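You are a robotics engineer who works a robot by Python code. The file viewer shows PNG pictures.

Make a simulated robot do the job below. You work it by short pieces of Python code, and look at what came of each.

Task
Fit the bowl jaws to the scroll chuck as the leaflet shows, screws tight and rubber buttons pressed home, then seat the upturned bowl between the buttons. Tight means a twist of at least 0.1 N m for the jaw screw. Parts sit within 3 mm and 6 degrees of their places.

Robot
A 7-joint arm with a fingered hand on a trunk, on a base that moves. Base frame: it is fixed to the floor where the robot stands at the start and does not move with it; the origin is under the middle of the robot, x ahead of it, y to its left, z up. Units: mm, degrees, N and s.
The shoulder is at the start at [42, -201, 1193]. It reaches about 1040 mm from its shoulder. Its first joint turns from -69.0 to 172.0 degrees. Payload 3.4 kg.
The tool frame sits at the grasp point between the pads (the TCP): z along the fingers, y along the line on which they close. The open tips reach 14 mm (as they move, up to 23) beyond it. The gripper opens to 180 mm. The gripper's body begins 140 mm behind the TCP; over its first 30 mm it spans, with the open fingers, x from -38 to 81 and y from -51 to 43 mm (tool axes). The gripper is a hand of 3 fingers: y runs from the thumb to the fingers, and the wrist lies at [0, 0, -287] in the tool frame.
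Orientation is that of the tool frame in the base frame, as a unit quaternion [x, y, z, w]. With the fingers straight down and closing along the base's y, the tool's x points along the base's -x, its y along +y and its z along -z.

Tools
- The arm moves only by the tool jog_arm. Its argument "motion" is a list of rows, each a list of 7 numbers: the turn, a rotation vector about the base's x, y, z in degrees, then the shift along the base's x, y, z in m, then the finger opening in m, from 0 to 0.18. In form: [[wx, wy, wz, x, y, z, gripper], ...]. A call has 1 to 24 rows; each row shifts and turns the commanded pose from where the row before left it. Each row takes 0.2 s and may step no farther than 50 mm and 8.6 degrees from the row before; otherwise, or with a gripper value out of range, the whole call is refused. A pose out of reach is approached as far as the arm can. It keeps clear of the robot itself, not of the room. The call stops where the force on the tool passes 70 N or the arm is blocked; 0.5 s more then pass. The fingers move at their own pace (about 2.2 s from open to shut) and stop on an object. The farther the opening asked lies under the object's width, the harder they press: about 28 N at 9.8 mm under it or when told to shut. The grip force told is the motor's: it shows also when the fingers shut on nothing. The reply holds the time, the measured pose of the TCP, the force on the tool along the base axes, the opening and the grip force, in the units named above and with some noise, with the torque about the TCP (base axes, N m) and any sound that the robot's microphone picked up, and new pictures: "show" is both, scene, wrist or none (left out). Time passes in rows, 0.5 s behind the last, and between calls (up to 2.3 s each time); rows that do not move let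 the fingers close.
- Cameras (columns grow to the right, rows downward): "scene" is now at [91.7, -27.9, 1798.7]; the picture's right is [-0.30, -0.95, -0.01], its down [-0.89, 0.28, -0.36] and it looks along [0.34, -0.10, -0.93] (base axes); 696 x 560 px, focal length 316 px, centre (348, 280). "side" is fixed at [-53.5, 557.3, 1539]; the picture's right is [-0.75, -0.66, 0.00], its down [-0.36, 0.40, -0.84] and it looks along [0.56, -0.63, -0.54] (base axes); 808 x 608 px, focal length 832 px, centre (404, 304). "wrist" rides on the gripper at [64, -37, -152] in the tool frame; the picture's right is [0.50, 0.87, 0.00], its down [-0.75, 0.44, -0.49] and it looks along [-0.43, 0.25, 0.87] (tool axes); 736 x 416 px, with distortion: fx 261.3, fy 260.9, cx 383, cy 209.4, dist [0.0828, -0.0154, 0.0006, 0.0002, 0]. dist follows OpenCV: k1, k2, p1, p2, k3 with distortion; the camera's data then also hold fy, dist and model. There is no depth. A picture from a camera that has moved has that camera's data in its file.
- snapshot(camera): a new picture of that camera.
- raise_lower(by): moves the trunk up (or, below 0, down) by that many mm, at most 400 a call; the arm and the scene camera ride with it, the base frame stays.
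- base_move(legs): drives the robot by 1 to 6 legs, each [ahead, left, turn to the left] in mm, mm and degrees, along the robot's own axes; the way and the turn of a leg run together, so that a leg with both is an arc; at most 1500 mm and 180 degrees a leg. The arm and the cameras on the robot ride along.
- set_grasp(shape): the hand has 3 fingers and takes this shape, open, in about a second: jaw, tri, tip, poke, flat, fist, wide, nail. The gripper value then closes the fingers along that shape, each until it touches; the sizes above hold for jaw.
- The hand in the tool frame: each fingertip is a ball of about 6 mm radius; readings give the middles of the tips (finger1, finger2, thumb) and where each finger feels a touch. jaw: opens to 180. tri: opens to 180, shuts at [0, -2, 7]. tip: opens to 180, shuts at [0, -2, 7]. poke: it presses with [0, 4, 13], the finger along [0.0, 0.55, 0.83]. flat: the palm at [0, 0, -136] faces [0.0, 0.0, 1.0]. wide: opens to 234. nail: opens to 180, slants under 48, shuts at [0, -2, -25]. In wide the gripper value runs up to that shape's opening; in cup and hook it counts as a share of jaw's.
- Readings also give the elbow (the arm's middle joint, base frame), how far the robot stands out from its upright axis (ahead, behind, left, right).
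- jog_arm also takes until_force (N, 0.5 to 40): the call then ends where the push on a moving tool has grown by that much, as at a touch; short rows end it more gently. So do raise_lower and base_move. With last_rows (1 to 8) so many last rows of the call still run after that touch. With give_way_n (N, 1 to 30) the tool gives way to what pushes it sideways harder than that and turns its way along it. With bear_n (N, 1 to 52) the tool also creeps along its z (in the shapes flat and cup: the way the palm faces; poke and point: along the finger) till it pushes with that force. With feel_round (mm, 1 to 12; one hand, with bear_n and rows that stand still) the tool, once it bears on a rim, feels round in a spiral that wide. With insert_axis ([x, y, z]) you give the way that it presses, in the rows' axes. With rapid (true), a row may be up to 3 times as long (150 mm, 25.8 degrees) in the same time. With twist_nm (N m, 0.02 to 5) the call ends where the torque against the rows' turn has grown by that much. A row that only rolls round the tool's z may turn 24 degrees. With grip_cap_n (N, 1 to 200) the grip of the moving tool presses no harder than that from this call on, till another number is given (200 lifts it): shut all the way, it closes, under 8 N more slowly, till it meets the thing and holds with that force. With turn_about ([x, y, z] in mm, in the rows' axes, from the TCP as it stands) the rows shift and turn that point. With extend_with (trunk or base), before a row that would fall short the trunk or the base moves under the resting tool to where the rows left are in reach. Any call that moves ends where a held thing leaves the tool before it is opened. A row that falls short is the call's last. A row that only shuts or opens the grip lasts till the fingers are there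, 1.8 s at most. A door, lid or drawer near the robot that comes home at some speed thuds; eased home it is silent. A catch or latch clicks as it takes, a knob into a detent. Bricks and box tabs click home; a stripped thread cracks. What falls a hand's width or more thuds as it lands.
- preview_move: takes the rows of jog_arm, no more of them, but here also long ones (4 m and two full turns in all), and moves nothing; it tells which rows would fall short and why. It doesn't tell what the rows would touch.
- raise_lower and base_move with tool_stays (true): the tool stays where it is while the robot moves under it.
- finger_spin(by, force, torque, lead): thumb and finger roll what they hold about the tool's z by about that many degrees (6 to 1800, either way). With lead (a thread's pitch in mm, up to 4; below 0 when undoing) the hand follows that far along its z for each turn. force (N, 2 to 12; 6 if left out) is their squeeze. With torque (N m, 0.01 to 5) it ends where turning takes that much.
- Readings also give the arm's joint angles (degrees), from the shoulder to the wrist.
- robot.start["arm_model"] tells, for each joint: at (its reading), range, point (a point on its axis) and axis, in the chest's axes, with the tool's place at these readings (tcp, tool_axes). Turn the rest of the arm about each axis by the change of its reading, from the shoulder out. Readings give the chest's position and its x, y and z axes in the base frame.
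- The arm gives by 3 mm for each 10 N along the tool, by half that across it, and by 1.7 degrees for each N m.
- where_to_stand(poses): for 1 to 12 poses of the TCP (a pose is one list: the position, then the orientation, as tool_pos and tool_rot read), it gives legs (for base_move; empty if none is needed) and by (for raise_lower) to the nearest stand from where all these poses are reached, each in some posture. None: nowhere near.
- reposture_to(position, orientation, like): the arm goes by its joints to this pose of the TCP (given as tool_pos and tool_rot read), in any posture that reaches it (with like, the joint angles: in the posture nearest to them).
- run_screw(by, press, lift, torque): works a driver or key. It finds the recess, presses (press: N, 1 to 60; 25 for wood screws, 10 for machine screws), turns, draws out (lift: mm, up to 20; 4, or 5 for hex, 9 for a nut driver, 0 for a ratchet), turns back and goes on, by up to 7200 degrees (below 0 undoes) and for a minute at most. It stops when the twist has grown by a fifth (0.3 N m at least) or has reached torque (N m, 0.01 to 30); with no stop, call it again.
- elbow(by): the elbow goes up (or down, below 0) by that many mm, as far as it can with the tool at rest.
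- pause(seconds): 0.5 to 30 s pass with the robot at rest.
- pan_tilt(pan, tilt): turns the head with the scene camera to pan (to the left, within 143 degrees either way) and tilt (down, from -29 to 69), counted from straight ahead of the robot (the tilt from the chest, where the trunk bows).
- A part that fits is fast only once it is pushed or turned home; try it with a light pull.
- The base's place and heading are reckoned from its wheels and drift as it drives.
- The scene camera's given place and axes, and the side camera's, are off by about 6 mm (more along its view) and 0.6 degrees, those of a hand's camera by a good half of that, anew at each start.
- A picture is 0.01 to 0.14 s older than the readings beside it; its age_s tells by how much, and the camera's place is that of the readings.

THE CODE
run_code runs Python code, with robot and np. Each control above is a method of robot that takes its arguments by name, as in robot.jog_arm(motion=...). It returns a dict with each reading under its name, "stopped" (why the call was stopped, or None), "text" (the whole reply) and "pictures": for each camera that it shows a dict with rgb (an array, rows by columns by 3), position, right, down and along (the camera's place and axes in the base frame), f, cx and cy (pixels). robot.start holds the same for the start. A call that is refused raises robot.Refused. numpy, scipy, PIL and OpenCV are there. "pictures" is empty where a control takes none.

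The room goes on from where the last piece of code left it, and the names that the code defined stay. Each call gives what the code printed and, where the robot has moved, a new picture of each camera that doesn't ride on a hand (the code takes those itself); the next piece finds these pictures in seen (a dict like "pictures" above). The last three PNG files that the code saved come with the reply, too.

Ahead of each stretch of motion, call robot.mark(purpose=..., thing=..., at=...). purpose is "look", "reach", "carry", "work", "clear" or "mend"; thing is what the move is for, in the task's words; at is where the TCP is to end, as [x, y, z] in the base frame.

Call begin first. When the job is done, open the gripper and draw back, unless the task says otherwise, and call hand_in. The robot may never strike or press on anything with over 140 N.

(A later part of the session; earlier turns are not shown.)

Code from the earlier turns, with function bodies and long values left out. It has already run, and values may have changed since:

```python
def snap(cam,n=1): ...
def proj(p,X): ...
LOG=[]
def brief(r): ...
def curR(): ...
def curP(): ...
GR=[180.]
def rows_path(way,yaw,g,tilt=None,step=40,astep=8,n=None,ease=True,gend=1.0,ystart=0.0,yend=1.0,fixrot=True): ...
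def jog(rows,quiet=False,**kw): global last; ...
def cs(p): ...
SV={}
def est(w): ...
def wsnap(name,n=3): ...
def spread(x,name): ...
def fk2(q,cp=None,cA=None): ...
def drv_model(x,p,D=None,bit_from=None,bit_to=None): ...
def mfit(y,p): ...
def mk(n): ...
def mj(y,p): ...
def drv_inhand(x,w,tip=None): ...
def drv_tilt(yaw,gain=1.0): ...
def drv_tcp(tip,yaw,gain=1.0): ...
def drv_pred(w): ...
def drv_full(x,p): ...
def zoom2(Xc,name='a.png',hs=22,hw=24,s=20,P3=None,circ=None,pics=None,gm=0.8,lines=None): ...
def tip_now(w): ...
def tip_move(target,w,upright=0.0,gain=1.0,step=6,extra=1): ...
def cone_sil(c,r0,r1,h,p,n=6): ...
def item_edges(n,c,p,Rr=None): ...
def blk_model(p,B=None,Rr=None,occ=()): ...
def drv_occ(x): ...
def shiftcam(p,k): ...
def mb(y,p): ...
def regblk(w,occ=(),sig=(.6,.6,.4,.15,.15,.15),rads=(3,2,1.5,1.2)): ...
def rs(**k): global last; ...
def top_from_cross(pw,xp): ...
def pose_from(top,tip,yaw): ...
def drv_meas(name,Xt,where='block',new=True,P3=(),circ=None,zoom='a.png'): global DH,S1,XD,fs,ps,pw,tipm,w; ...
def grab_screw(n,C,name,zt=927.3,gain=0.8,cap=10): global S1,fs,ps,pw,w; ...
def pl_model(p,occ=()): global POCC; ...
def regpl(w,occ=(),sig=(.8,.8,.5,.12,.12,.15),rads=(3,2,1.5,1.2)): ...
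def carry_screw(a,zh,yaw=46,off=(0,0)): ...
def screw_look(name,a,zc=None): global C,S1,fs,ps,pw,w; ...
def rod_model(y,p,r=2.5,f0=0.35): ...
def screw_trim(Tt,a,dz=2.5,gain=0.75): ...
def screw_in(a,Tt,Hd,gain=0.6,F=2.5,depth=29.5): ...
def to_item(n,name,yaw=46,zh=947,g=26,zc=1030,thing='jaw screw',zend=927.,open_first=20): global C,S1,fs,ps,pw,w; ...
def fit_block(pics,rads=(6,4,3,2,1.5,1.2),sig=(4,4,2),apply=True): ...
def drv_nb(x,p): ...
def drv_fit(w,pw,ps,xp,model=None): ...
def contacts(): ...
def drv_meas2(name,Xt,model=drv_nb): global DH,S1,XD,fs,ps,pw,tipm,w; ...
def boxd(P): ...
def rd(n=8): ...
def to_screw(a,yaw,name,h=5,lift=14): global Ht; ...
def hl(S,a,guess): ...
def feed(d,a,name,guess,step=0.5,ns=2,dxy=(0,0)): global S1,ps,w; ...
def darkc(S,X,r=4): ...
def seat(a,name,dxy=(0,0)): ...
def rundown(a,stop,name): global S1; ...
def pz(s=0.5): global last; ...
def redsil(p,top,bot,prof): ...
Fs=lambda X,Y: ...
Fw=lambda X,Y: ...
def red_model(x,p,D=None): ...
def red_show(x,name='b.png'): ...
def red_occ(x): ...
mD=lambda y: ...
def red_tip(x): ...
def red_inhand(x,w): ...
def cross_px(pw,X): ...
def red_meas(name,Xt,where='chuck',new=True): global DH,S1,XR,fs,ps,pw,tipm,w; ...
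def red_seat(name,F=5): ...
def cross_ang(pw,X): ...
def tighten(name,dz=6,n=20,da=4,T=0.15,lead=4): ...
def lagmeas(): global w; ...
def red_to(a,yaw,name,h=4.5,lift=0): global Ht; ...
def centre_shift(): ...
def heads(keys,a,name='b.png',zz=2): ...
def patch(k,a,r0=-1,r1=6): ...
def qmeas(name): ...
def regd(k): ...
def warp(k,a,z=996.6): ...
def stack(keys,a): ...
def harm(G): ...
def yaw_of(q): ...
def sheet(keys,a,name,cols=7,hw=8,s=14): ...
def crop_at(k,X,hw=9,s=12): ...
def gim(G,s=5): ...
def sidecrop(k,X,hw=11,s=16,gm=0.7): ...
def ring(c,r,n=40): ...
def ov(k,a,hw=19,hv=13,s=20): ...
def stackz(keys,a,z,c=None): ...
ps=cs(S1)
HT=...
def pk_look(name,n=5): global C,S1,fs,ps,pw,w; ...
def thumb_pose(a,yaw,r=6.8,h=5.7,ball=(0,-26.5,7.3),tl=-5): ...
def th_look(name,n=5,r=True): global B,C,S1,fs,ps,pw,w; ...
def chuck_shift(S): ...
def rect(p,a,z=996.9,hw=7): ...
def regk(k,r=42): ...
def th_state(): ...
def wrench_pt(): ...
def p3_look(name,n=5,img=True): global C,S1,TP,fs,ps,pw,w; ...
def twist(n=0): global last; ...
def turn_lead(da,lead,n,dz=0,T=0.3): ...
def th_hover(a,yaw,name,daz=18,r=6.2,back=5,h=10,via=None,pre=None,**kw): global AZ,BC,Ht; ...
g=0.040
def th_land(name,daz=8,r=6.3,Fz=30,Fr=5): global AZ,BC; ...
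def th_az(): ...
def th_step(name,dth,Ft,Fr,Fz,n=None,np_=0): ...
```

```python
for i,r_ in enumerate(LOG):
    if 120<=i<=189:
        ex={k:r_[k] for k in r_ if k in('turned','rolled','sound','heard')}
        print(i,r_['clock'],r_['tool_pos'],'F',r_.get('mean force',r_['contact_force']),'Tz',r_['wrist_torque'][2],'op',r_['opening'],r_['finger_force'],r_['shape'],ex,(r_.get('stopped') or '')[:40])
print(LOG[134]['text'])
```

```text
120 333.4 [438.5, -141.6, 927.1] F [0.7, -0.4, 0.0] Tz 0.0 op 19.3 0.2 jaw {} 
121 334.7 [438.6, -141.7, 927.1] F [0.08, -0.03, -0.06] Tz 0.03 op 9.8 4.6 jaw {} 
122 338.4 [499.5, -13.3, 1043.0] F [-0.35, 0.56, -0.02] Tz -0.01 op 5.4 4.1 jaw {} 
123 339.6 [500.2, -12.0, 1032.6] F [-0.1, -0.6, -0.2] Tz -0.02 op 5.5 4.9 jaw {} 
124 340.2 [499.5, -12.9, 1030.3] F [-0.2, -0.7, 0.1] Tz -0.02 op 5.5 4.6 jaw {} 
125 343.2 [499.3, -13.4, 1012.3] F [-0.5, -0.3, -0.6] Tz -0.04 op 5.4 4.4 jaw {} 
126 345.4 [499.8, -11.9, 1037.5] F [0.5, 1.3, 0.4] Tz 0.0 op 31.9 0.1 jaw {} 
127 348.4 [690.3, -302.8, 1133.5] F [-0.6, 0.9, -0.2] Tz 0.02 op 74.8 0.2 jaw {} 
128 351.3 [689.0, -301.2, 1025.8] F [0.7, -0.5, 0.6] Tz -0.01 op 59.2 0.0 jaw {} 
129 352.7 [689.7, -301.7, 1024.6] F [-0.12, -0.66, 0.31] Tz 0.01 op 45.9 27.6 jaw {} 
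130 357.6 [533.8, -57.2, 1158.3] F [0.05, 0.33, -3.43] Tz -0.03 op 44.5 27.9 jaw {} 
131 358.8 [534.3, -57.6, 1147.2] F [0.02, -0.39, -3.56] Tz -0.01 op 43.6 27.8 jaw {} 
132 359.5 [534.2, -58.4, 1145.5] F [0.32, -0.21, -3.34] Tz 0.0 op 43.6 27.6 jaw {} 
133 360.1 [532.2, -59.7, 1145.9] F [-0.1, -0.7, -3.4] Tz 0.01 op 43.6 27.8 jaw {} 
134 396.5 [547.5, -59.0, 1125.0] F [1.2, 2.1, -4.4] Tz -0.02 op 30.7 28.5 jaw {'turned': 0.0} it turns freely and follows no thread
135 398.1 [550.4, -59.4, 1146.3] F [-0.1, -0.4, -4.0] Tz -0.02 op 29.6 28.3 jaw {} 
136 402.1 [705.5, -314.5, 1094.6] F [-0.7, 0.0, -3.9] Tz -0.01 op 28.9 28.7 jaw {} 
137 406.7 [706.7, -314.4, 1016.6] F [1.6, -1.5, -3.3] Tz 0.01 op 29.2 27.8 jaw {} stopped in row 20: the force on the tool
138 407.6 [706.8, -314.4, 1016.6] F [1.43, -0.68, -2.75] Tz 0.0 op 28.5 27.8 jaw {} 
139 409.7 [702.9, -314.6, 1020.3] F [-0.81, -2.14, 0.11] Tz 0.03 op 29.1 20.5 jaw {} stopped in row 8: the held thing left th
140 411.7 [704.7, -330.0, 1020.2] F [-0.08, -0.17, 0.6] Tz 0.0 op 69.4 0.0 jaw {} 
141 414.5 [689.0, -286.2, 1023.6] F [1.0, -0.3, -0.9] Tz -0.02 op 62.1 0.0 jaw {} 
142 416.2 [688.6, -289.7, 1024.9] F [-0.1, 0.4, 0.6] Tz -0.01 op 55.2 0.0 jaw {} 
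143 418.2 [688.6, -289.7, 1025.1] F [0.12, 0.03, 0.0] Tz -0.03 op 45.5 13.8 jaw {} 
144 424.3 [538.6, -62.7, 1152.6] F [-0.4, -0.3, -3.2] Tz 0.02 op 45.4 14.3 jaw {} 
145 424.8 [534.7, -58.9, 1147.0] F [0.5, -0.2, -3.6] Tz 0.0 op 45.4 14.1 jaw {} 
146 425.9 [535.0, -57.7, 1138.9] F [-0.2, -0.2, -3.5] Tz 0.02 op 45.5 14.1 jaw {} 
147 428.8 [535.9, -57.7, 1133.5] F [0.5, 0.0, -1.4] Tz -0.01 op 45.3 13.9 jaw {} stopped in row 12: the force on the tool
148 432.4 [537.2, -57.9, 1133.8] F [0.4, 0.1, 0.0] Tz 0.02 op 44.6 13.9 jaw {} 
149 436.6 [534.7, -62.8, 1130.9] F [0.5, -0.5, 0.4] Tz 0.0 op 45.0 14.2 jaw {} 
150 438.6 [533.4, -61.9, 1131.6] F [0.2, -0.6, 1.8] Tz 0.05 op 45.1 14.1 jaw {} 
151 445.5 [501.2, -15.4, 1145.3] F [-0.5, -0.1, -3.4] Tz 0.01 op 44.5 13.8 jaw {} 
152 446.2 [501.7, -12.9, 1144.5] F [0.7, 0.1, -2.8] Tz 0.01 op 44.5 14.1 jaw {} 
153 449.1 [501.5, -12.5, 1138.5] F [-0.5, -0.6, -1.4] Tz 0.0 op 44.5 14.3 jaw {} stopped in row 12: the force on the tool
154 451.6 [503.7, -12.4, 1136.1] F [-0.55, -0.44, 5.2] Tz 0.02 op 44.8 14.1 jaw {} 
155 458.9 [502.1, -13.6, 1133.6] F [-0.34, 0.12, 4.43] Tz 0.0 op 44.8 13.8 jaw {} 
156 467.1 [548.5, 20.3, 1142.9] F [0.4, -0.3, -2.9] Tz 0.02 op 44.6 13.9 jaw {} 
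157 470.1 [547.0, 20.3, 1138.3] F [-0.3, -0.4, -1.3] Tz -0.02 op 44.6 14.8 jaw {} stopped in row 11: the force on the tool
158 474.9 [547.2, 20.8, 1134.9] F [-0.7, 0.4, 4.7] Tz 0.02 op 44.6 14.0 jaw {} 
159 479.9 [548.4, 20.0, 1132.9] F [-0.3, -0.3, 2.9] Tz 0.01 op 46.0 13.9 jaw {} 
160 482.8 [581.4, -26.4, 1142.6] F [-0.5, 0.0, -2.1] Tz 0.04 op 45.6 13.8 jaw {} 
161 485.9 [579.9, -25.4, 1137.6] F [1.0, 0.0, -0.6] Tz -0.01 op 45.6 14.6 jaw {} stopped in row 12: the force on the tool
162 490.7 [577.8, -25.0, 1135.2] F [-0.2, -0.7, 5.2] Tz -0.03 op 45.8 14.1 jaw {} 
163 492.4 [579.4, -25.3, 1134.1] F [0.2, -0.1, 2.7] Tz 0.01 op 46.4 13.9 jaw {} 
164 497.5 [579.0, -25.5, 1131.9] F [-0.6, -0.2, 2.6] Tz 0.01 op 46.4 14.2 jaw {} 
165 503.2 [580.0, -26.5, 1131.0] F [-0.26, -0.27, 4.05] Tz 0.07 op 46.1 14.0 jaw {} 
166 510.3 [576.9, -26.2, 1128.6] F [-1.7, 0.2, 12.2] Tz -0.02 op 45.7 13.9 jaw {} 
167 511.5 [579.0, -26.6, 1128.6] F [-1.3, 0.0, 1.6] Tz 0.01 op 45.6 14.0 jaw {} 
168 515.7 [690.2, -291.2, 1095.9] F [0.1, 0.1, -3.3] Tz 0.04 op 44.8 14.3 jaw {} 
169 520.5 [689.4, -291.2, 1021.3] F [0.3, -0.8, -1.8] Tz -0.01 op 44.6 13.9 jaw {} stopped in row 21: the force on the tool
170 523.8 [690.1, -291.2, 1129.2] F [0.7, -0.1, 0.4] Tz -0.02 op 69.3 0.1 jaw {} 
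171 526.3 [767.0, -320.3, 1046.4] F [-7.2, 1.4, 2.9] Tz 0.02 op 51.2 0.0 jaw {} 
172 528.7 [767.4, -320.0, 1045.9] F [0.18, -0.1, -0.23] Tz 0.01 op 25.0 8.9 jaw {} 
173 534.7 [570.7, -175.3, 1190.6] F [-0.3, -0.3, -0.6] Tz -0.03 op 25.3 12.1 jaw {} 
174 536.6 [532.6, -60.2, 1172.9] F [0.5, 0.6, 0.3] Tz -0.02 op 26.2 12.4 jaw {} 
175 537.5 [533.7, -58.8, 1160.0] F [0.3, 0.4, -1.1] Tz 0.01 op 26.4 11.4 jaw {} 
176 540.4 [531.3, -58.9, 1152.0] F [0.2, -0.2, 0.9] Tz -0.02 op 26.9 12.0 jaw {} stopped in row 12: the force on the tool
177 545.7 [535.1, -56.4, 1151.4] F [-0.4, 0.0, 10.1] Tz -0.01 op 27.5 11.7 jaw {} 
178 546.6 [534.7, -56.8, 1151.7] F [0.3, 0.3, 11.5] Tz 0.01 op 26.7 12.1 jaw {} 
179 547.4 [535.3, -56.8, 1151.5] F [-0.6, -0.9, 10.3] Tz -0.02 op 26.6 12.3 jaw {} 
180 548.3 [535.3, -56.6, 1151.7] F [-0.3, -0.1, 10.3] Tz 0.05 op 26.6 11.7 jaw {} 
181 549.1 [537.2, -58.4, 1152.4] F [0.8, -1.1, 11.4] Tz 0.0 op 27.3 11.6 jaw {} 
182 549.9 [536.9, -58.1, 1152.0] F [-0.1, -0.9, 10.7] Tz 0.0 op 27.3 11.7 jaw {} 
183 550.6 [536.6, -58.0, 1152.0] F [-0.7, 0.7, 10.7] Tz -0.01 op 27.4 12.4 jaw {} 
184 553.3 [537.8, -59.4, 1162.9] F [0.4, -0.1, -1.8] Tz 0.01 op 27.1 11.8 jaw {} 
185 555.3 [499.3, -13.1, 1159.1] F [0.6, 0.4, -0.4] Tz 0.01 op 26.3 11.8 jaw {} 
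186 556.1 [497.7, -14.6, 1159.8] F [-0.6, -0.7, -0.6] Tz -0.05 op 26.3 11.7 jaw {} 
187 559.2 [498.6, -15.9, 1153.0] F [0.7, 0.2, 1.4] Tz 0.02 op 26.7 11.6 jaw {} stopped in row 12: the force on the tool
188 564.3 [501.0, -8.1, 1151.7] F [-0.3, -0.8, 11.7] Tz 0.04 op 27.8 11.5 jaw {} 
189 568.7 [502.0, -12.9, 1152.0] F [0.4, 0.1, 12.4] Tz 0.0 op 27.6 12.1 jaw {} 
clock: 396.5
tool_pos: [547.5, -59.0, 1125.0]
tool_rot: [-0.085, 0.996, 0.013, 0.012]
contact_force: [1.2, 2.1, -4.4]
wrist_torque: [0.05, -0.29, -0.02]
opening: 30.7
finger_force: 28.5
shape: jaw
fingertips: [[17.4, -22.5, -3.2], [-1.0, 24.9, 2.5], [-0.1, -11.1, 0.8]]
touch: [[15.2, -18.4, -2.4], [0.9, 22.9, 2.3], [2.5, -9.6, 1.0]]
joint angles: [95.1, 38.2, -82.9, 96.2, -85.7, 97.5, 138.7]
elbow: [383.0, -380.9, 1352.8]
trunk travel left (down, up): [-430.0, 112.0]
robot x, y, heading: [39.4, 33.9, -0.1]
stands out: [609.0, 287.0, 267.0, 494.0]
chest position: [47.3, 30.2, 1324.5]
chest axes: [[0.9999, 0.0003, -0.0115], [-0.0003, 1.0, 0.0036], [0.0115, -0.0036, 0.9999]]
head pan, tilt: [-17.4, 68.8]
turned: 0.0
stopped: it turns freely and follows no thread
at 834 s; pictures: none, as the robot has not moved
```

```python
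from collections import Counter
print(Counter(r_['shape'] for r_ in LOG))
for i,r_ in enumerate(LOG):
    if i>=280:
        print(i,r_['clock'],r_['tool_pos'],'F',r_.get('mean force',r_['contact_force']),'T',r_['wrist_torque'],'op',r_['opening'],r_['finger_force'],r_['shape'],'j7',r_['joint angles'][6],r_['fingertips'] if r_['opening']<30 else '',(r_.get('stopped') or '')[:30])
```

```text
, 1011.4] F [0.1, 0.3, 0.9] T [-0.02, -0.01, 0.01] op 0.3 0.0 poke j7 40.3 [[14.0, 8.3, -45.1], [-13.2, 7.4, -46.6], [-0.5, 0.7, 8.1]] stopped in row 10: the force o
284 715.4 [531.6, -60.4, 1011.1] F [0.72, -0.3, 5.83] T [-0.02, 0.01, -0.01] op 0.3 0.1 poke j7 40.7 [[14.0, 8.3, -45.1], [-13.2, 7.4, -46.6], [0.1, 1.6, 7.2]] 
285 718.2 [536.3, -58.8, 1009.8] F [3.16, -2.76, 20.0] T [-0.11, -0.01, 0.0] op 0.3 0.2 poke j7 39.9 [[14.0, 8.3, -45.1], [-13.2, 7.4, -46.6], [0.5, 1.6, 6.7]] 
286 722.4 [535.2, -58.6, 1012.0] F [1.7, 0.0, 31.8] T [-0.08, -0.01, 0.0] op 0.3 0.1 poke j7 99.1 [[14.0, 8.3, -45.1], [-13.2, 7.4, -46.6], [0.2, 0.2, 6.6]] 
287 725.5 [532.7, -63.3, 1033.0] F [-0.3, -0.5, 0.2] T [-0.01, 0.0, 0.0] op 0.3 0.2 poke j7 20.5 [[14.0, 8.3, -45.1], [-13.2, 7.4, -46.6], [0.2, 0.2, 6.6]] 
288 726.4 [532.2, -62.9, 1033.0] F [-0.3, 0.2, -0.5] T [0.02, 0.0, 0.02] op 178.6 0.0 tip j7 20.7  
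289 732.8 [534.6, -58.2, 1021.6] F [-0.01, 0.33, -0.01] T [0.01, 0.0, 0.03] op 0.0 0.0 tip j7 20.7 [[7.3, 3.7, 7.1], [-9.8, 5.3, 7.9], [-0.1, -4.4, 8.3]] 
290 733.7 [534.6, -58.2, 1021.7] F [-0.1, -0.1, -0.7] T [-0.02, -0.01, 0.02] op 179.2 0.1 jaw j7 20.7  
291 740.1 [534.8, -60.4, 1015.9] F [0.06, -0.23, 0.07] T [0.02, -0.01, -0.02] op 0.0 1.8 jaw j7 20.6 [[6.0, 4.3, 7.9], [-6.7, 3.7, 8.0], [-0.4, -4.1, 7.7]] 
292 742.2 [535.9, -59.0, 1010.6] F [-0.21, -1.83, 18.72] T [-0.07, -0.01, -0.02] op 0.0 12.0 jaw j7 20.9 [[4.8, 4.6, 7.2], [-4.9, 4.8, 6.9], [0.3, -2.3, 6.3]] 
293 746.1 [537.6, -57.8, 1009.5] F [3.2, 0.2, 30.4] T [-0.09, -0.01, -0.02] op 0.8 11.6 jaw j7 91.9 [[5.8, 1.5, 4.9], [-2.3, 6.2, 5.5], [0.5, -0.8, 5.2]] 
294 747.0 [535.0, -61.8, 1017.8] F [0.0, 0.3, -1.0] T [-0.02, 0.04, 0.01] op 0.0 28.0 jaw j7 92.4 [[-13.9, -19.7, -3.7], [28.9, -2.4, -6.9], [0.6, 16.8, -1.4]] 
295 749.7 [581.7, -6.7, 1015.9] F [0.06, -0.16, -0.23] T [-0.02, -0.01, -0.04] op 38.9 0.1 jaw j7 145.7  
296 752.3 [579.8, -7.6, 1011.0] F [-2.08, -3.15, 22.47] T [-0.63, 0.0, -0.05] op 39.5 0.1 jaw j7 145.9  
297 754.3 [580.6, -5.4, 1010.6] F [1.67, -1.2, 31.35] T [-0.8, -0.08, 0.07] op 39.4 0.1 jaw j7 146.1  
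298 755.9 [578.9, -8.1, 1011.4] F [9.08, -1.41, 34.05] T [-0.89, -0.14, 0.23] op 38.8 0.0 jaw j7 146.5  
299 757.6 [572.4, -6.0, 1008.5] F [7.47, -0.46, 32.58] T [-0.94, -0.13, 0.26] op 40.9 0.0 jaw j7 147.1  
300 759.0 [578.8, -13.4, 1020.7] F [-0.7, 0.5, 0.2] T [0.02, 0.01, 0.0] op 39.1 0.1 jaw j7 145.8  
301 761.6 [580.9, -5.1, 1015.3] F [-0.4, 0.1, -0.1] T [-0.01, 0.0, -0.02] op 39.1 0.1 jaw j7 145.8  
302 764.6 [582.0, -3.0, 1011.7] F [8.23, -9.84, 41.93] T [-1.37, -0.11, 0.23] op 37.7 0.1 jaw j7 146.8  
303 766.4 [581.7, -4.5, 1010.3] F [18.05, -10.98, 46.11] T [-1.39, -0.25, 0.41] op 40.0 0.2 jaw j7 147.3  
304 768.4 [568.8, -3.2, 1007.4] F [11.56, -9.82, 44.99] T [-1.12, -0.07, 0.22] op 35.8 0.1 jaw j7 148.3  
305 769.9 [582.1, -15.5, 1019.3] F [0.1, -0.2, 0.1] T [0.0, 0.0, -0.01] op 38.9 0.1 jaw j7 145.0  
306 770.9 [582.3, -15.8, 1018.9] F [0.0, 0.9, 0.3] T [0.0, -0.01, -0.03] op 38.9 0.0 jaw j7 141.1  
307 773.5 [580.2, -6.7, 1015.0] F [3.32, -12.71, 22.4] T [-0.85, -0.04, 0.11] op 39.8 0.1 jaw j7 143.1  
308 775.4 [580.1, -10.0, 1014.1] F [15.01, -21.08, 43.82] T [-1.42, -0.27, 0.33] op 38.7 0.0 jaw j7 143.8  
309 777.3 [578.3, -11.3, 1013.9] F [23.86, -19.55, 53.53] T [-1.53, -0.39, 0.45] op 38.5 0.1 jaw j7 144.3  
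310 778.3 [570.7, -1.9, 1013.4] F [-1.4, 3.0, 5.5] T [-0.07, 0.04, -0.09] op 29.7 0.2 jaw j7 144.6 [[22.1, 13.3, 7.3], [-21.6, 12.9, 7.7], [0.2, -23.7, 9.8]] stopped in row 3: the force on
311 780.0 [582.2, -22.5, 1022.4] F [-0.6, -0.1, 0.0] T [0.0, -0.01, 0.02] op 38.5 0.1 jaw j7 141.6  
312 782.0 [548.8, 18.7, 1015.5] F [0.06, -0.18, -0.44] T [-0.04, 0.01, 0.0] op 4.7 0.0 jaw j7 108.3 [[8.1, 3.9, 6.8], [-8.1, 4.5, 8.2], [-0.1, -9.8, 6.8]] 
313 785.0 [545.9, 18.9, 1008.8] F [0.1, 0.4, 3.0] T [-0.01, 0.0, 0.01] op 4.7 0.1 jaw j7 108.5 [[8.1, 3.9, 6.8], [-8.1, 5.5, 6.7], [-0.1, -9.8, 6.8]] stopped in row 11: the force o
314 786.1 [546.2, 19.8, 1007.6] F [0.4, -0.9, 16.9] T [0.04, 0.01, 0.0] op 5.5 0.0 jaw j7 108.3 [[8.1, 3.9, 6.8], [-6.6, 4.9, 6.2], [-0.1, -9.8, 6.8]] 
315 788.0 [546.6, 18.6, 1004.2] F [0.41, -2.9, 37.83] T [-0.06, -0.09, -0.04] op 9.1 4.6 jaw j7 108.2 [[5.7, 2.8, 5.4], [-6.1, 4.2, 5.0], [0.7, -5.9, 3.7]] 
316 790.8 [545.4, 19.4, 1005.4] F [9.76, -1.5, 45.57] T [-0.04, -0.14, 0.01] op 11.2 12.8 jaw j7 148.5 [[5.9, 0.8, 4.4], [-5.4, 5.7, 4.9], [0.1, -4.8, 4.1]] 
317 791.3 [545.4, 19.6, 1005.2] F [10.06, -0.65, 44.58] T [-0.07, -0.1, 0.04] op 12.0 17.3 jaw j7 148.5 [[5.9, 0.8, 4.4], [-5.4, 5.7, 4.9], [0.1, -4.8, 4.1]] 
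318 791.8 [545.4, 19.6, 1005.3] F [10.13, -0.64, 44.39] T [-0.05, -0.11, 0.04] op 11.6 21.4 jaw j7 148.5 [[5.9, 0.8, 4.4], [-4.3, 5.5, 5.3], [0.1, -4.8, 4.1]] 
319 794.5 [544.8, 16.9, 1003.5] F [8.56, 12.91, 45.42] T [0.18, -0.09, 0.01] op 12.0 22.3 jaw j7 88.0 [[2.8, 2.1, 3.3], [-7.1, 2.4, 4.5], [0.1, -4.8, 4.1]] 
320 795.0 [544.8, 16.9, 1003.5] F [8.13, 13.02, 45.51] T [0.17, -0.09, 0.01] op 12.0 21.7 jaw j7 88.0 [[2.8, 2.1, 3.3], [-7.1, 2.4, 4.5], [0.1, -4.8, 4.1]] 
321 795.5 [544.8, 16.9, 1003.5] F [8.24, 13.12, 45.28] T [0.18, -0.1, 0.02] op 12.0 22.1 jaw j7 88.1 [[2.8, 2.1, 3.3], [-7.1, 2.4, 4.5], [0.1, -4.8, 4.1]] 
322 796.9 [545.3, 16.4, 1012.9] F [0.3, 0.6, 0.3] T [-0.03, 0.0, -0.01] op 17.8 0.0 jaw j7 88.6 [[14.4, 7.8, 7.0], [-13.8, 7.8, 7.7], [-0.1, -17.2, 7.5]] 
323 798.0 [537.1, 25.3, 1014.8] F [0.6, -0.3, -0.4] T [0.0, -0.03, -0.03] op 38.6 0.0 jaw j7 81.6  
324 799.0 [528.8, 25.2, 1017.7] F [-0.2, -0.5, -0.2] T [-0.02, -0.02, 0.0] op 38.6 0.1 jaw j7 82.7  
325 801.0 [531.2, 27.4, 1007.9] F [5.47, -3.04, 20.6] T [-0.25, -0.61, -0.04] op 41.4 0.1 jaw j7 83.4  
326 802.3 [529.5, 26.0, 1012.2] F [0.4, -0.6, 0.8] T [0.07, -0.02, -0.01] op 37.8 0.0 jaw j7 82.8  
327 804.9 [529.8, 25.2, 1010.9] F [6.4, -3.86, 39.29] T [-0.41, -1.03, -0.05] op 37.7 0.0 jaw j7 84.1  
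328 807.1 [532.8, 35.0, 1011.1] F [9.72, -0.45, 45.55] T [-0.86, -0.89, 0.14] op 39.8 0.0 jaw j7 112.0  
329 808.9 [535.8, 38.7, 1011.5] F [20.07, -1.32, 52.93] T [-1.29, -0.84, 0.41] op 40.0 0.2 jaw j7 131.5  
330 809.4 [535.8, 38.7, 1011.5] F [19.56, -1.51, 52.14] T [-1.27, -0.83, 0.43] op 40.0 0.0 jaw j7 131.5  
331 809.9 [535.9, 38.5, 1011.5] F [19.98, -1.8, 52.61] T [-1.25, -0.77, 0.35] op 39.8 0.1 jaw j7 131.5  
332 812.7 [548.8, 44.0, 1010.7] F [13.82, -17.31, 59.61] T [-1.97, 0.07, 0.42] op 39.9 0.0 jaw j7 164.5  
333 813.2 [548.8, 43.6, 1010.5] F [12.53, -19.49, 59.63] T [-1.91, 0.07, 0.4] op 40.4 0.0 jaw j7 164.5  
334 813.7 [549.6, 41.9, 1010.8] F [12.93, -19.81, 59.55] T [-1.93, 0.05, 0.41] op 39.8 0.1 jaw j7 164.5  
335 814.2 [549.6, 41.8, 1010.8] F [13.9, -21.1, 58.18] T [-1.87, 0.02, 0.45] op 39.3 0.0 jaw j7 164.6  
336 816.0 [551.0, 35.9, 1019.4] F [0.7, -0.9, 0.1] T [-0.04, -0.02, -0.03] op 38.9 0.0 jaw j7 162.9  
337 819.8 [532.3, 15.1, 1020.0] F [-0.4, -0.4, 0.0] T [0.06, 0.0, 0.0] op 39.4 0.1 jaw j7 42.4  
338 820.7 [528.6, 12.4, 1016.9] F [0.7, -0.1, 0.4] T [0.0, -0.04, -0.01] op 39.4 0.0 jaw j7 42.9  
339 823.2 [528.8, 12.0, 1012.3] F [4.33, 0.21, 27.01] T [0.22, -0.71, -0.07] op 37.5 0.2 jaw j7 43.3  
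340 825.0 [526.5, 19.6, 1008.8] F [6.1, 17.85, 52.44] T [0.12, -1.37, 0.41] op 40.3 0.1 jaw j7 65.4  
341 825.5 [526.6, 19.5, 1008.8] F [6.18, 18.15, 52.19] T [0.17, -1.29, 0.43] op 40.3 0.1 jaw j7 65.4  
342 826.0 [526.8, 19.5, 1008.8] F [7.03, 18.03, 51.99] T [0.12, -1.29, 0.39] op 40.0 0.0 jaw j7 65.4  
343 828.5 [528.0, 28.7, 1009.6] F [15.6, 2.03, 58.87] T [-0.14, -0.08, -0.08] op 33.6 0.0 jaw j7 113.0  stopped in row 11: the force o
344 829.3 [528.0, 29.5, 1009.0] F [-1.92, -0.1, 5.64] T [-0.13, -0.08, -0.01] op 40.6 0.0 jaw j7 112.8  
345 829.8 [528.8, 30.2, 1008.6] F [-1.07, -0.61, 4.64] T [-0.14, -0.06, -0.04] op 41.9 0.0 jaw j7 112.8  
346 830.7 [529.4, 29.2, 1016.6] F [0.2, 0.5, 0.0] T [0.01, -0.01, 0.0] op 39.6 0.0 jaw j7 112.8  
347 834.0 [537.4, 10.1, 1020.2] F [-0.3, 0.5, 0.3] T [-0.02, -0.02, 0.01] op 39.7 0.1 jaw j7 13.5
at 834 s; pictures: none, as the robot has not moved
```

```python
print(Counter(r_['shape'] for r_ in LOG))
Ht=HT[90]
robot.mark(purpose='reach',thing='jaw screw head, with the nails',at=[float(Ht[0]),float(Ht[1]),990.0])
jog(rows_path([[Ht[0]-2,Ht[1]-2,1028],[Ht[0],Ht[1],1034]],140,40,step=12),quiet=True)
last=robot.set_grasp(shape='nail'); GR[0]=180; LOG.append({k:v for k,v in last.items() if k!='pictures'}); brief(last)
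jog([[0,0,0,0,0,0,0.022]]*2)
S1=snap('side',10); w=wsnap('nail0',5)
from PIL import Image
c=proj(cs(S1),np.array([[Ht[0],Ht[1],1030.]]))[0].astype(int)
im=Image.fromarray(S1['rgb'].astype(np.uint8)).crop((c[0]-80,c[1]-110,c[0]+80,c[1]+60)).resize((800,850),Image.BICUBIC)
im2=Image.fromarray(w['rgb'].astype(np.uint8)).crop((283,100,503,334)).resize((800,850),Image.BICUBIC)
o=Image.new('RGB',(1600,850)); o.paste(im,(0,0)); o.paste(im2,(800,0)); o.save('a.png')
```

```text
Counter({'jaw': 339, 'poke': 7, 'tip': 2})
tool_pos: [546.8, 18.6, 1034.3] | contact_force: [0.7, 0.6, -0.3] | wrist_torque: [-0.02, -0.03, -0.02] | opening: 179.9 | finger_force: 0.0 | fingertips: [[82.8, 48.1, 7.1], [-82.7, 48.0, 8.4], [0.6, -95.0, 7.8]] | joint angles: [85.2, 26.8, -83.1, 91.2, -94.6, 94.8, 14.1] | rpy [  0.15  -0.07 139.87]
   >> stops so far: 2, the hardest at 88 N
tool_pos: [546.8, 18.6, 1034.3] | contact_force: [-0.1, -0.2, -0.1] | wrist_torque: [-0.01, 0.02, -0.02] | opening: 22.0 | finger_force: 0.0 | fingertips: [[14.2, 8.2, -25.7], [-14.9, 8.0, -23.8], [0.0, -17.2, -23.9]] | joint angles: [85.2, 26.8, -83.1, 91.2, -94.6, 94.8, 14.1] | rpy [  0.15  -0.07 139.87]
   >> mean force: [-0.11, 0.04, 0.03] / joints allow a turn about the tool's z of: [160.0, -180.0] / stops so far: 2, the hardest at 88 N
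at 839 s; pictures: scene, side, a.png
```

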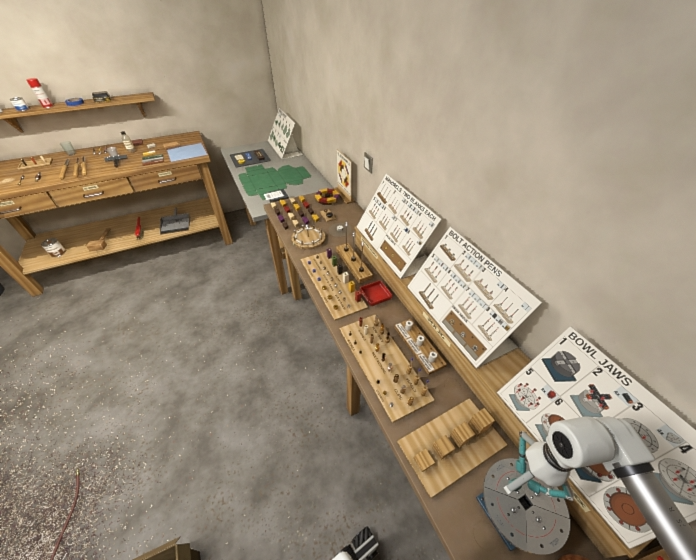

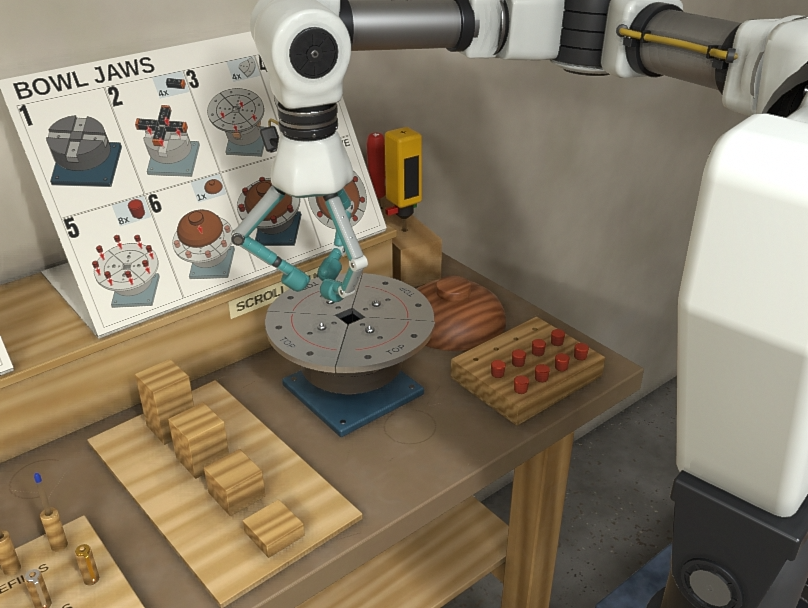

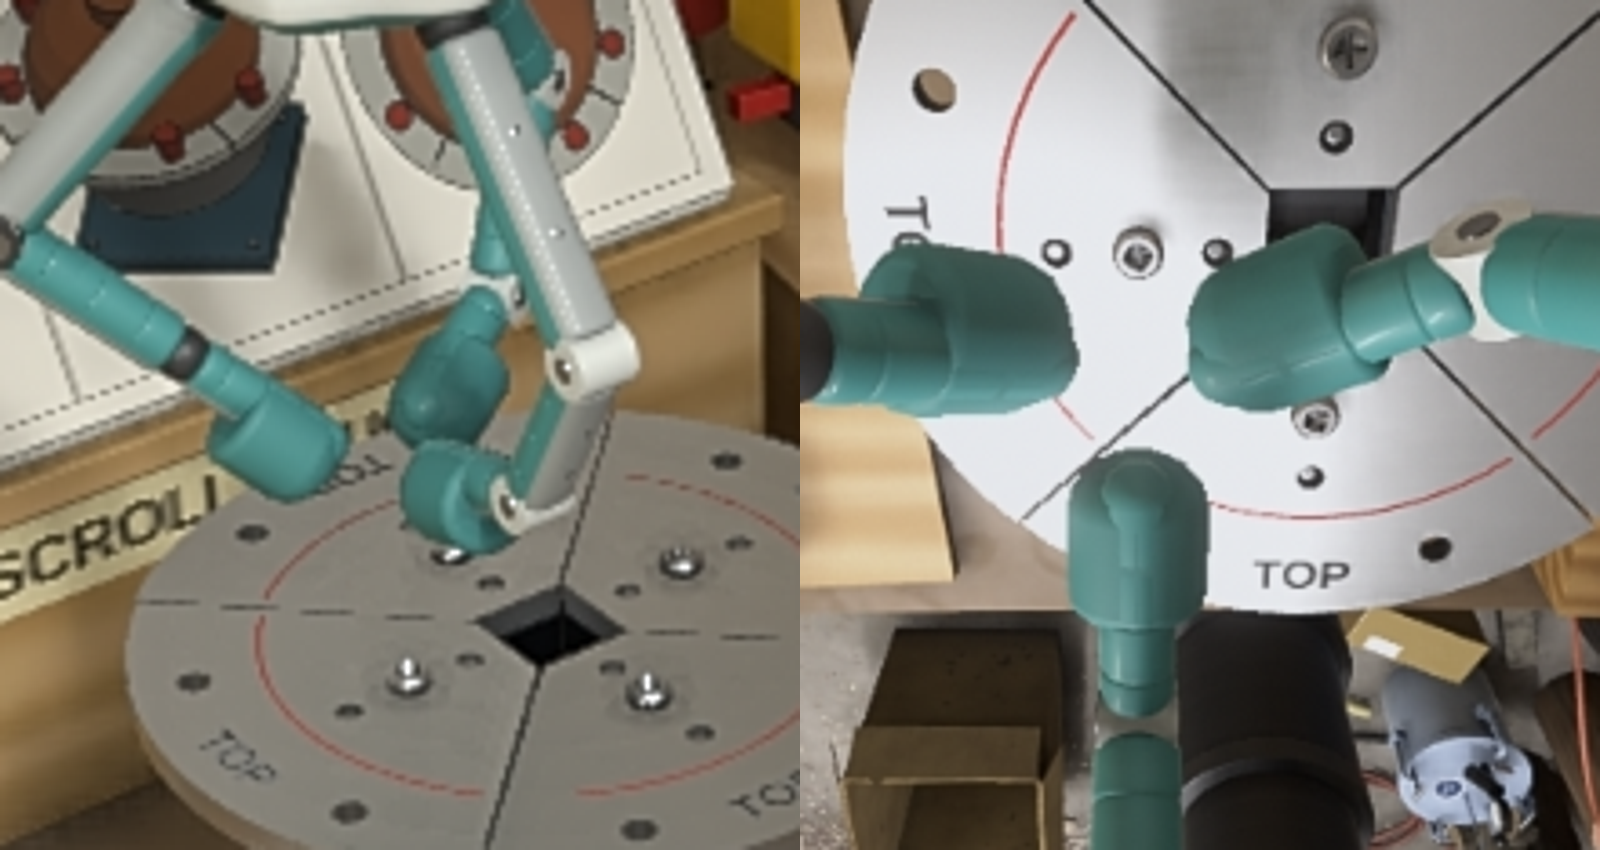

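```python
pw,k=regpl(w,[(np.r_[est(w),0,0,0],[-60,-60,-18],[60,60,120])]); C=est(w)+k[:3]; print(C,k)
e=Ht[:2]-C[:2]
jog([[0,0,0,e[0]/3000,e[1]/3000,-0.012,0.022]]*3,quiet=True)
jog([[0,0,0,0,0,-0.002,0.022]]*14,until_force=3)
def nail_look(name):
    global w,S1,ps,pw,C
    w=wsnap(name,5); S1=snap('side',10); SV[name]=S1; ps=cs(S1); pw,k=regpl(w,[(np.r_[est(w),0,0,0],[-60,-60,-10],[60,60,120])]); C=est(w)+k[:3]
    T3=np.array([C+curR().apply(t) for t in last['fingertips']]); print('TCP',C,'view',k); print('tips - head',(T3-Ht).round(1).tolist())
    zoom2(Ht+[0,0,3],hs=26,hw=36,s=12,P3=[Ht,*T3],circ=[(b,6) for b in T3],lines=[ring(Ht-[0,0,3.8],5.3)])
nail_look('nail1')
```

```text
[ 547.     18.34 1034.48] [-0.16 -0.17  0.4  -0.01  0.01  0.33]
stopped: stopped in row 14: the force on the tool changed by as much as was asked; the commanded pose now lies on the row's line, as far along as the tool got | tool_pos: [549.8, 20.0, 974.7] | contact_force: [-0.9, 0.0, 2.5] | wrist_torque: [0.01, -0.05, 0.04] | opening: 21.9 | finger_force: 0.1 | fingertips: [[15.4, 9.3, -24.7], [-14.9, 8.0, -23.8], [0.0, -17.2, -23.9]] | joint angles: [80.7, 26.5, -85.5, 90.0, -98.8, 90.3, 13.4] | rpy [  0.04  -0.11 139.87]
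   >> touch: [-, -, [0.8, -15.7, -18.3]] / joints allow a turn about the tool's z of: [160.0, -180.0] / stops so far: 2, the hardest at 88 N / stopped in row 14: the force on the tool changed by as much as was asked; the commanded pose now lies on the row's line, as far along as the tool got
TCP [548.86  20.2  975.29] view [-0.69  0.4   0.58  0.01  0.02  0.36]
tips - head [[6.9, -15.8, 2.6], [-15.4, 4.7, 1.7], [12.2, 14.3, 1.8]]
at 843 s; pictures: scene, side, a.png
```

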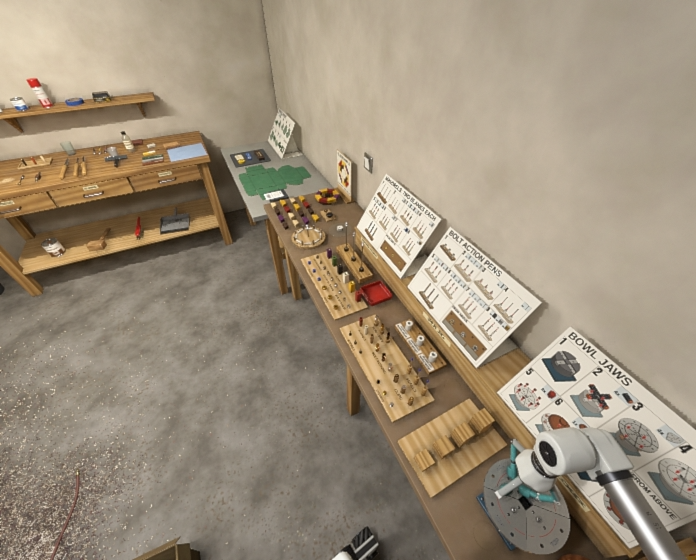

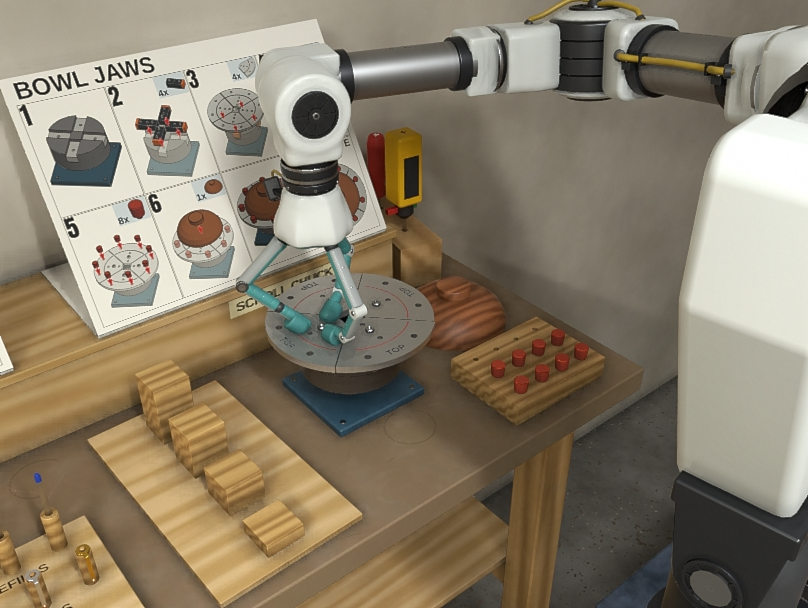

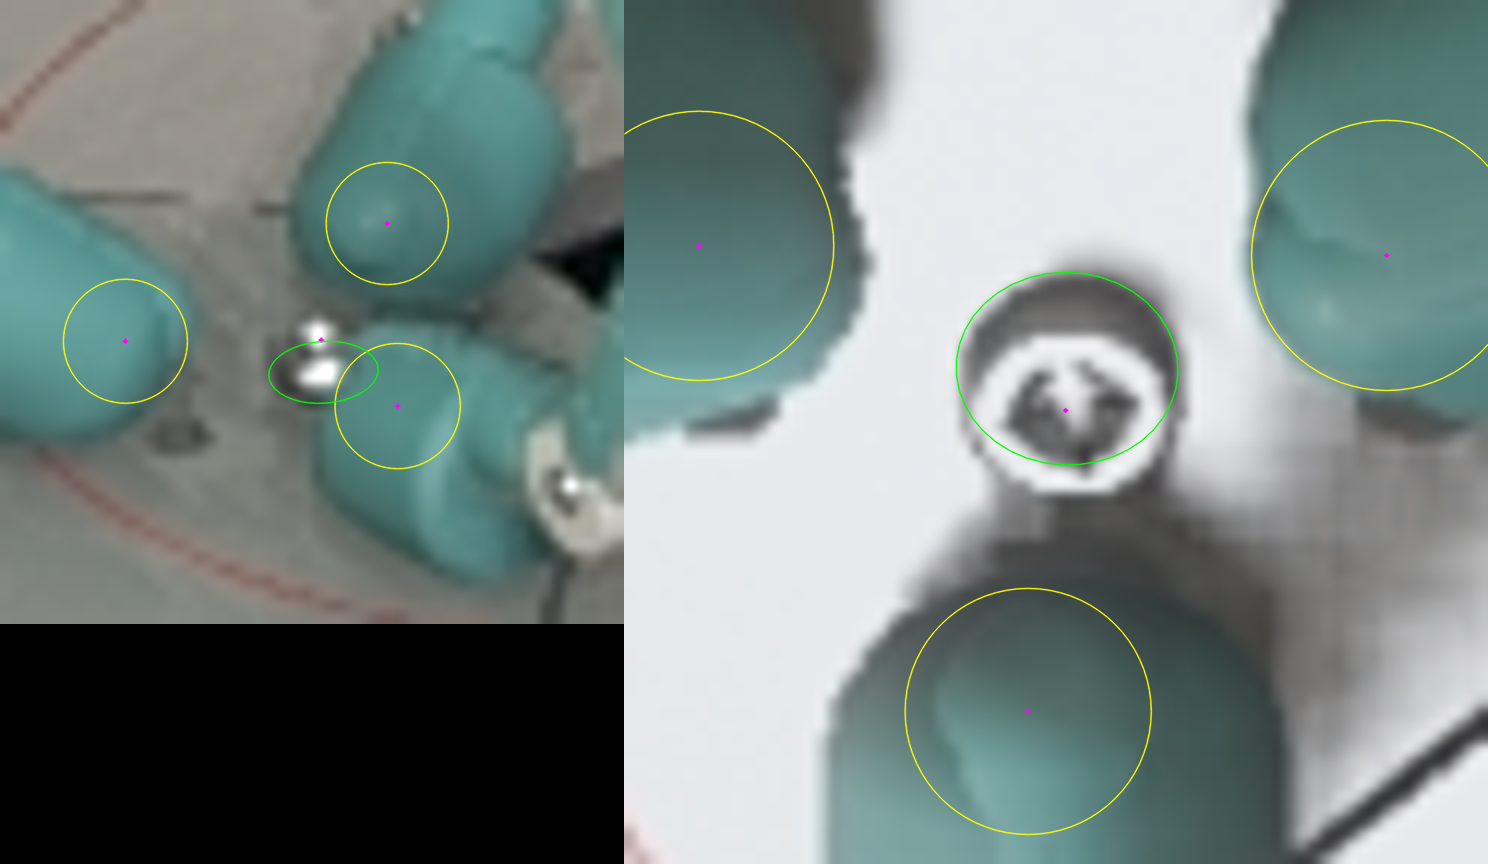

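```python
robot.mark(purpose='work',thing='jaw screw: tighten with the fingertips',at=[float(Ht[0]),float(Ht[1]),973.0])
e=Ht[:2]-C[:2]
jog([[0,0,0,e[0]*.8/1000,e[1]*.8/1000,-0.001,0.022]],quiet=True)
jog([[0,0,0,0,0,0,0.0]]*8,grip_cap_n=9,bear_n=10)
nail_look('nail2')
```

```text
tool_pos: [548.0, 18.3, 973.1] | contact_force: [0.3, -1.7, 10.1] | wrist_torque: [0.03, 0.01, -0.01] | opening: 7.5 | finger_force: 8.9 | fingertips: [[6.6, 3.9, -25.9], [-9.5, 5.5, -25.5], [0.6, -7.1, -27.2]] | joint angles: [80.5, 26.8, -85.5, 90.2, -98.9, 89.9, 13.3] | rpy [ -0.18  -0.19 139.76]
   >> mean force: [0.66, -0.59, 9.35] / touch: [[3.9, 1.9, -20.7], [-6.4, 3.5, -21.0], [-0.7, -4.7, -21.9]] / joints allow a turn about the tool's z of: [160.0, -180.0] / stops so far: 2, the hardest at 88 N
TCP [547.91  18.54 973.65] view [-0.36  0.27  0.39  0.02  0.    0.34]
tips - head [[2.6, -7.8, 2.1], [-10.7, 1.4, 1.8], [5.2, 4.5, 3.5]]
at 847 s; pictures: scene, side, a.png
```

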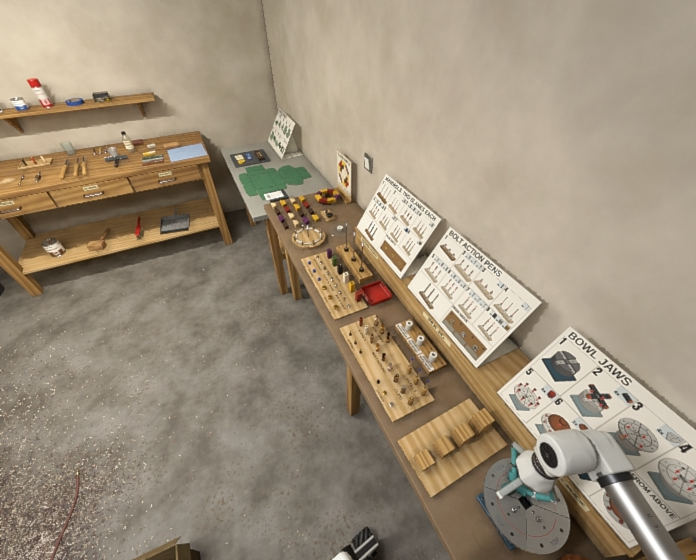

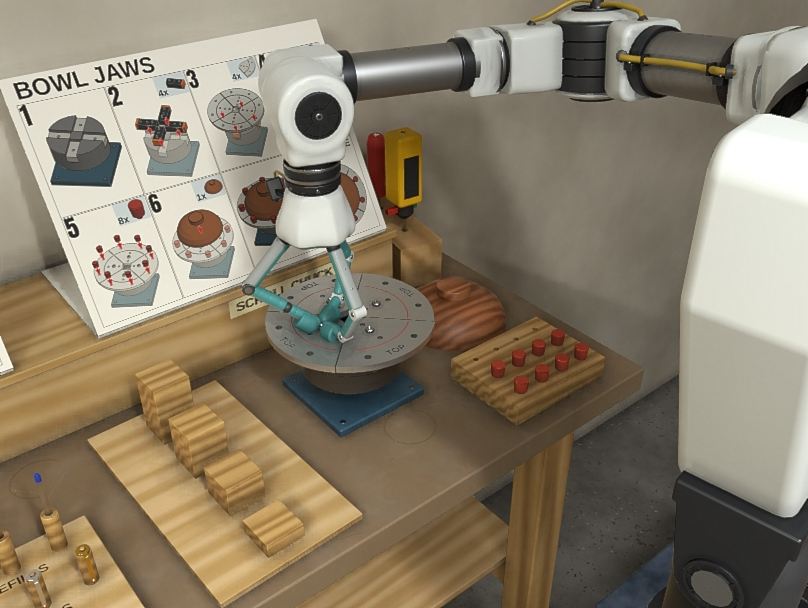

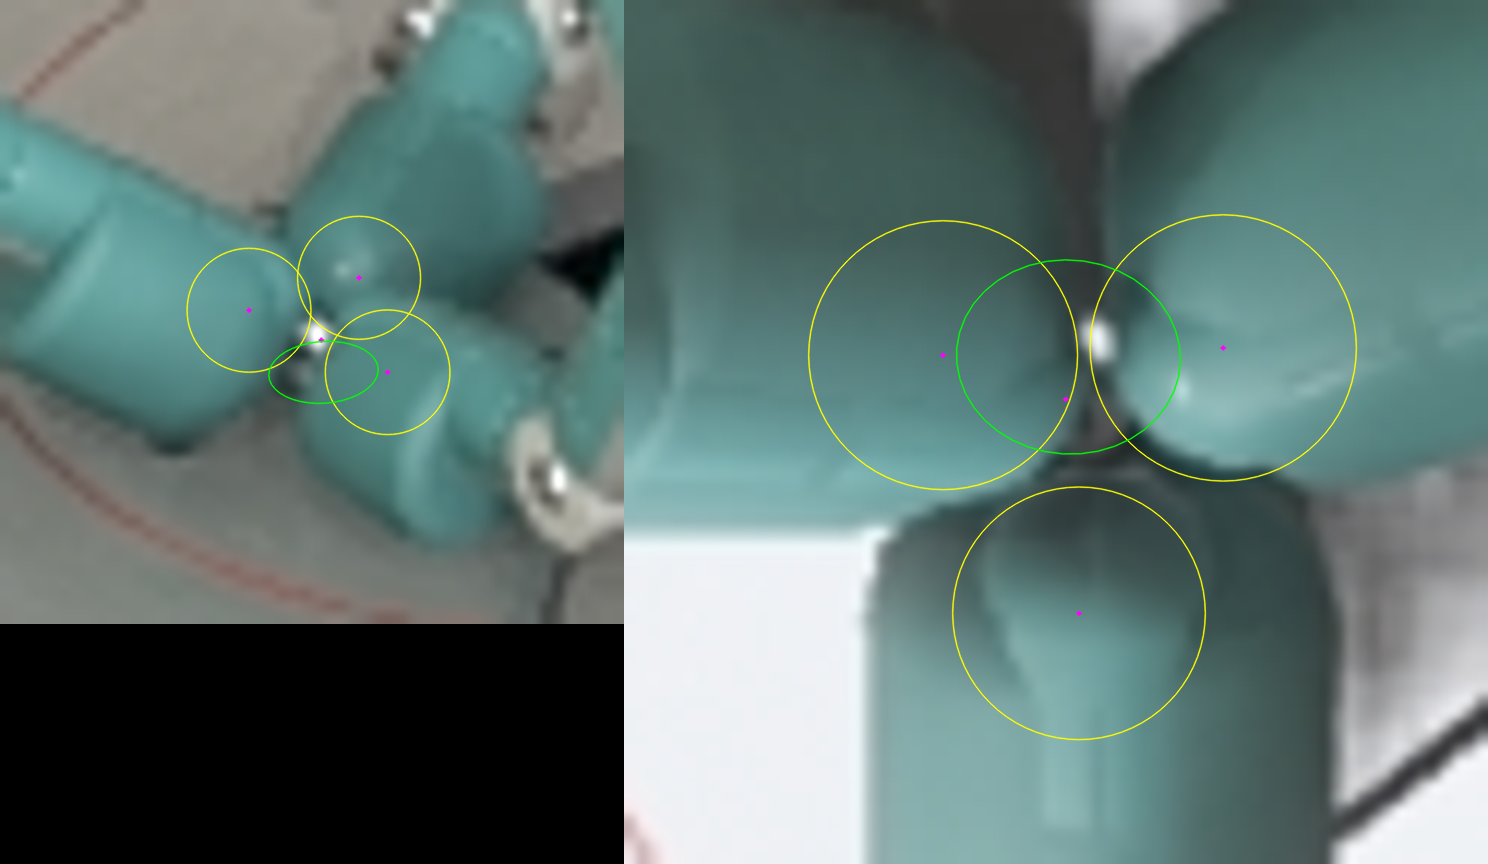

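```python
jog([[0,0,0,0,0,0,0.0]]*3,grip_cap_n=20)
rows=[[0,0,-6,0,0,0,0.0]]*10+[[0,0,0,0,0,0,0.0]]*2
jog(rows,twist_nm=0.2)
nail_look('nail3'); twist(2)
```

```text
tool_pos: [548.0, 18.4, 973.0] | contact_force: [0.8, 0.0, 8.3] | wrist_torque: [0.03, 0.05, -0.02] | opening: 7.0 | finger_force: 19.7 | fingertips: [[6.6, 3.9, -25.9], [-8.3, 5.5, -25.9], [0.6, -5.8, -27.7]] | joint angles: [80.5, 26.8, -85.5, 90.2, -98.9, 89.9, 13.4] | rpy [ -0.18  -0.19 139.76]
   >> mean force: [0.72, -1.14, 8.76] / touch: [[4.6, 1.9, -20.6], [-5.7, 3.7, -21.0], [-1.2, -5.5, -21.2]] / joints allow a turn about the tool's z of: [160.0, -180.0] / stops so far: 2, the hardest at 88 N
tool_pos: [547.9, 17.6, 973.3] | contact_force: [-1.3, -1.8, 10.4] | wrist_torque: [0.03, -0.03, 0.1] | opening: 6.9 | finger_force: 19.9 | fingertips: [[9.6, 0.2, -25.6], [-5.5, 9.6, -25.8], [-0.4, -6.7, -29.3]] | joint angles: [78.2, 26.9, -82.2, 90.7, -101.1, 92.0, 73.0] | rpy [-0.21 -0.42 80.02]
   >> mean force: [-0.91, -1.46, 9.19] / touch: [[4.2, 1.9, -19.5], [-4.5, 4.8, -19.0], [-0.5, -5.5, -22.4]] / joints allow a turn about the tool's z of: [100.0, -240.0] / stops so far: 2, the hardest at 88 N
TCP [547.45  19.26 973.75] view [-0.45  1.68  0.21 -0.41 -0.3   0.24]
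tips - head [[-2.3, -9.3, 1.9], [-9.0, 7.2, 2.2], [6.2, -0.7, 5.7]]
F [-1.  -1.9  9.2] Tz [0.1, 0.14, 0.16] twist about the screw 0.134
at 851 s; pictures: scene, side, a.png
```

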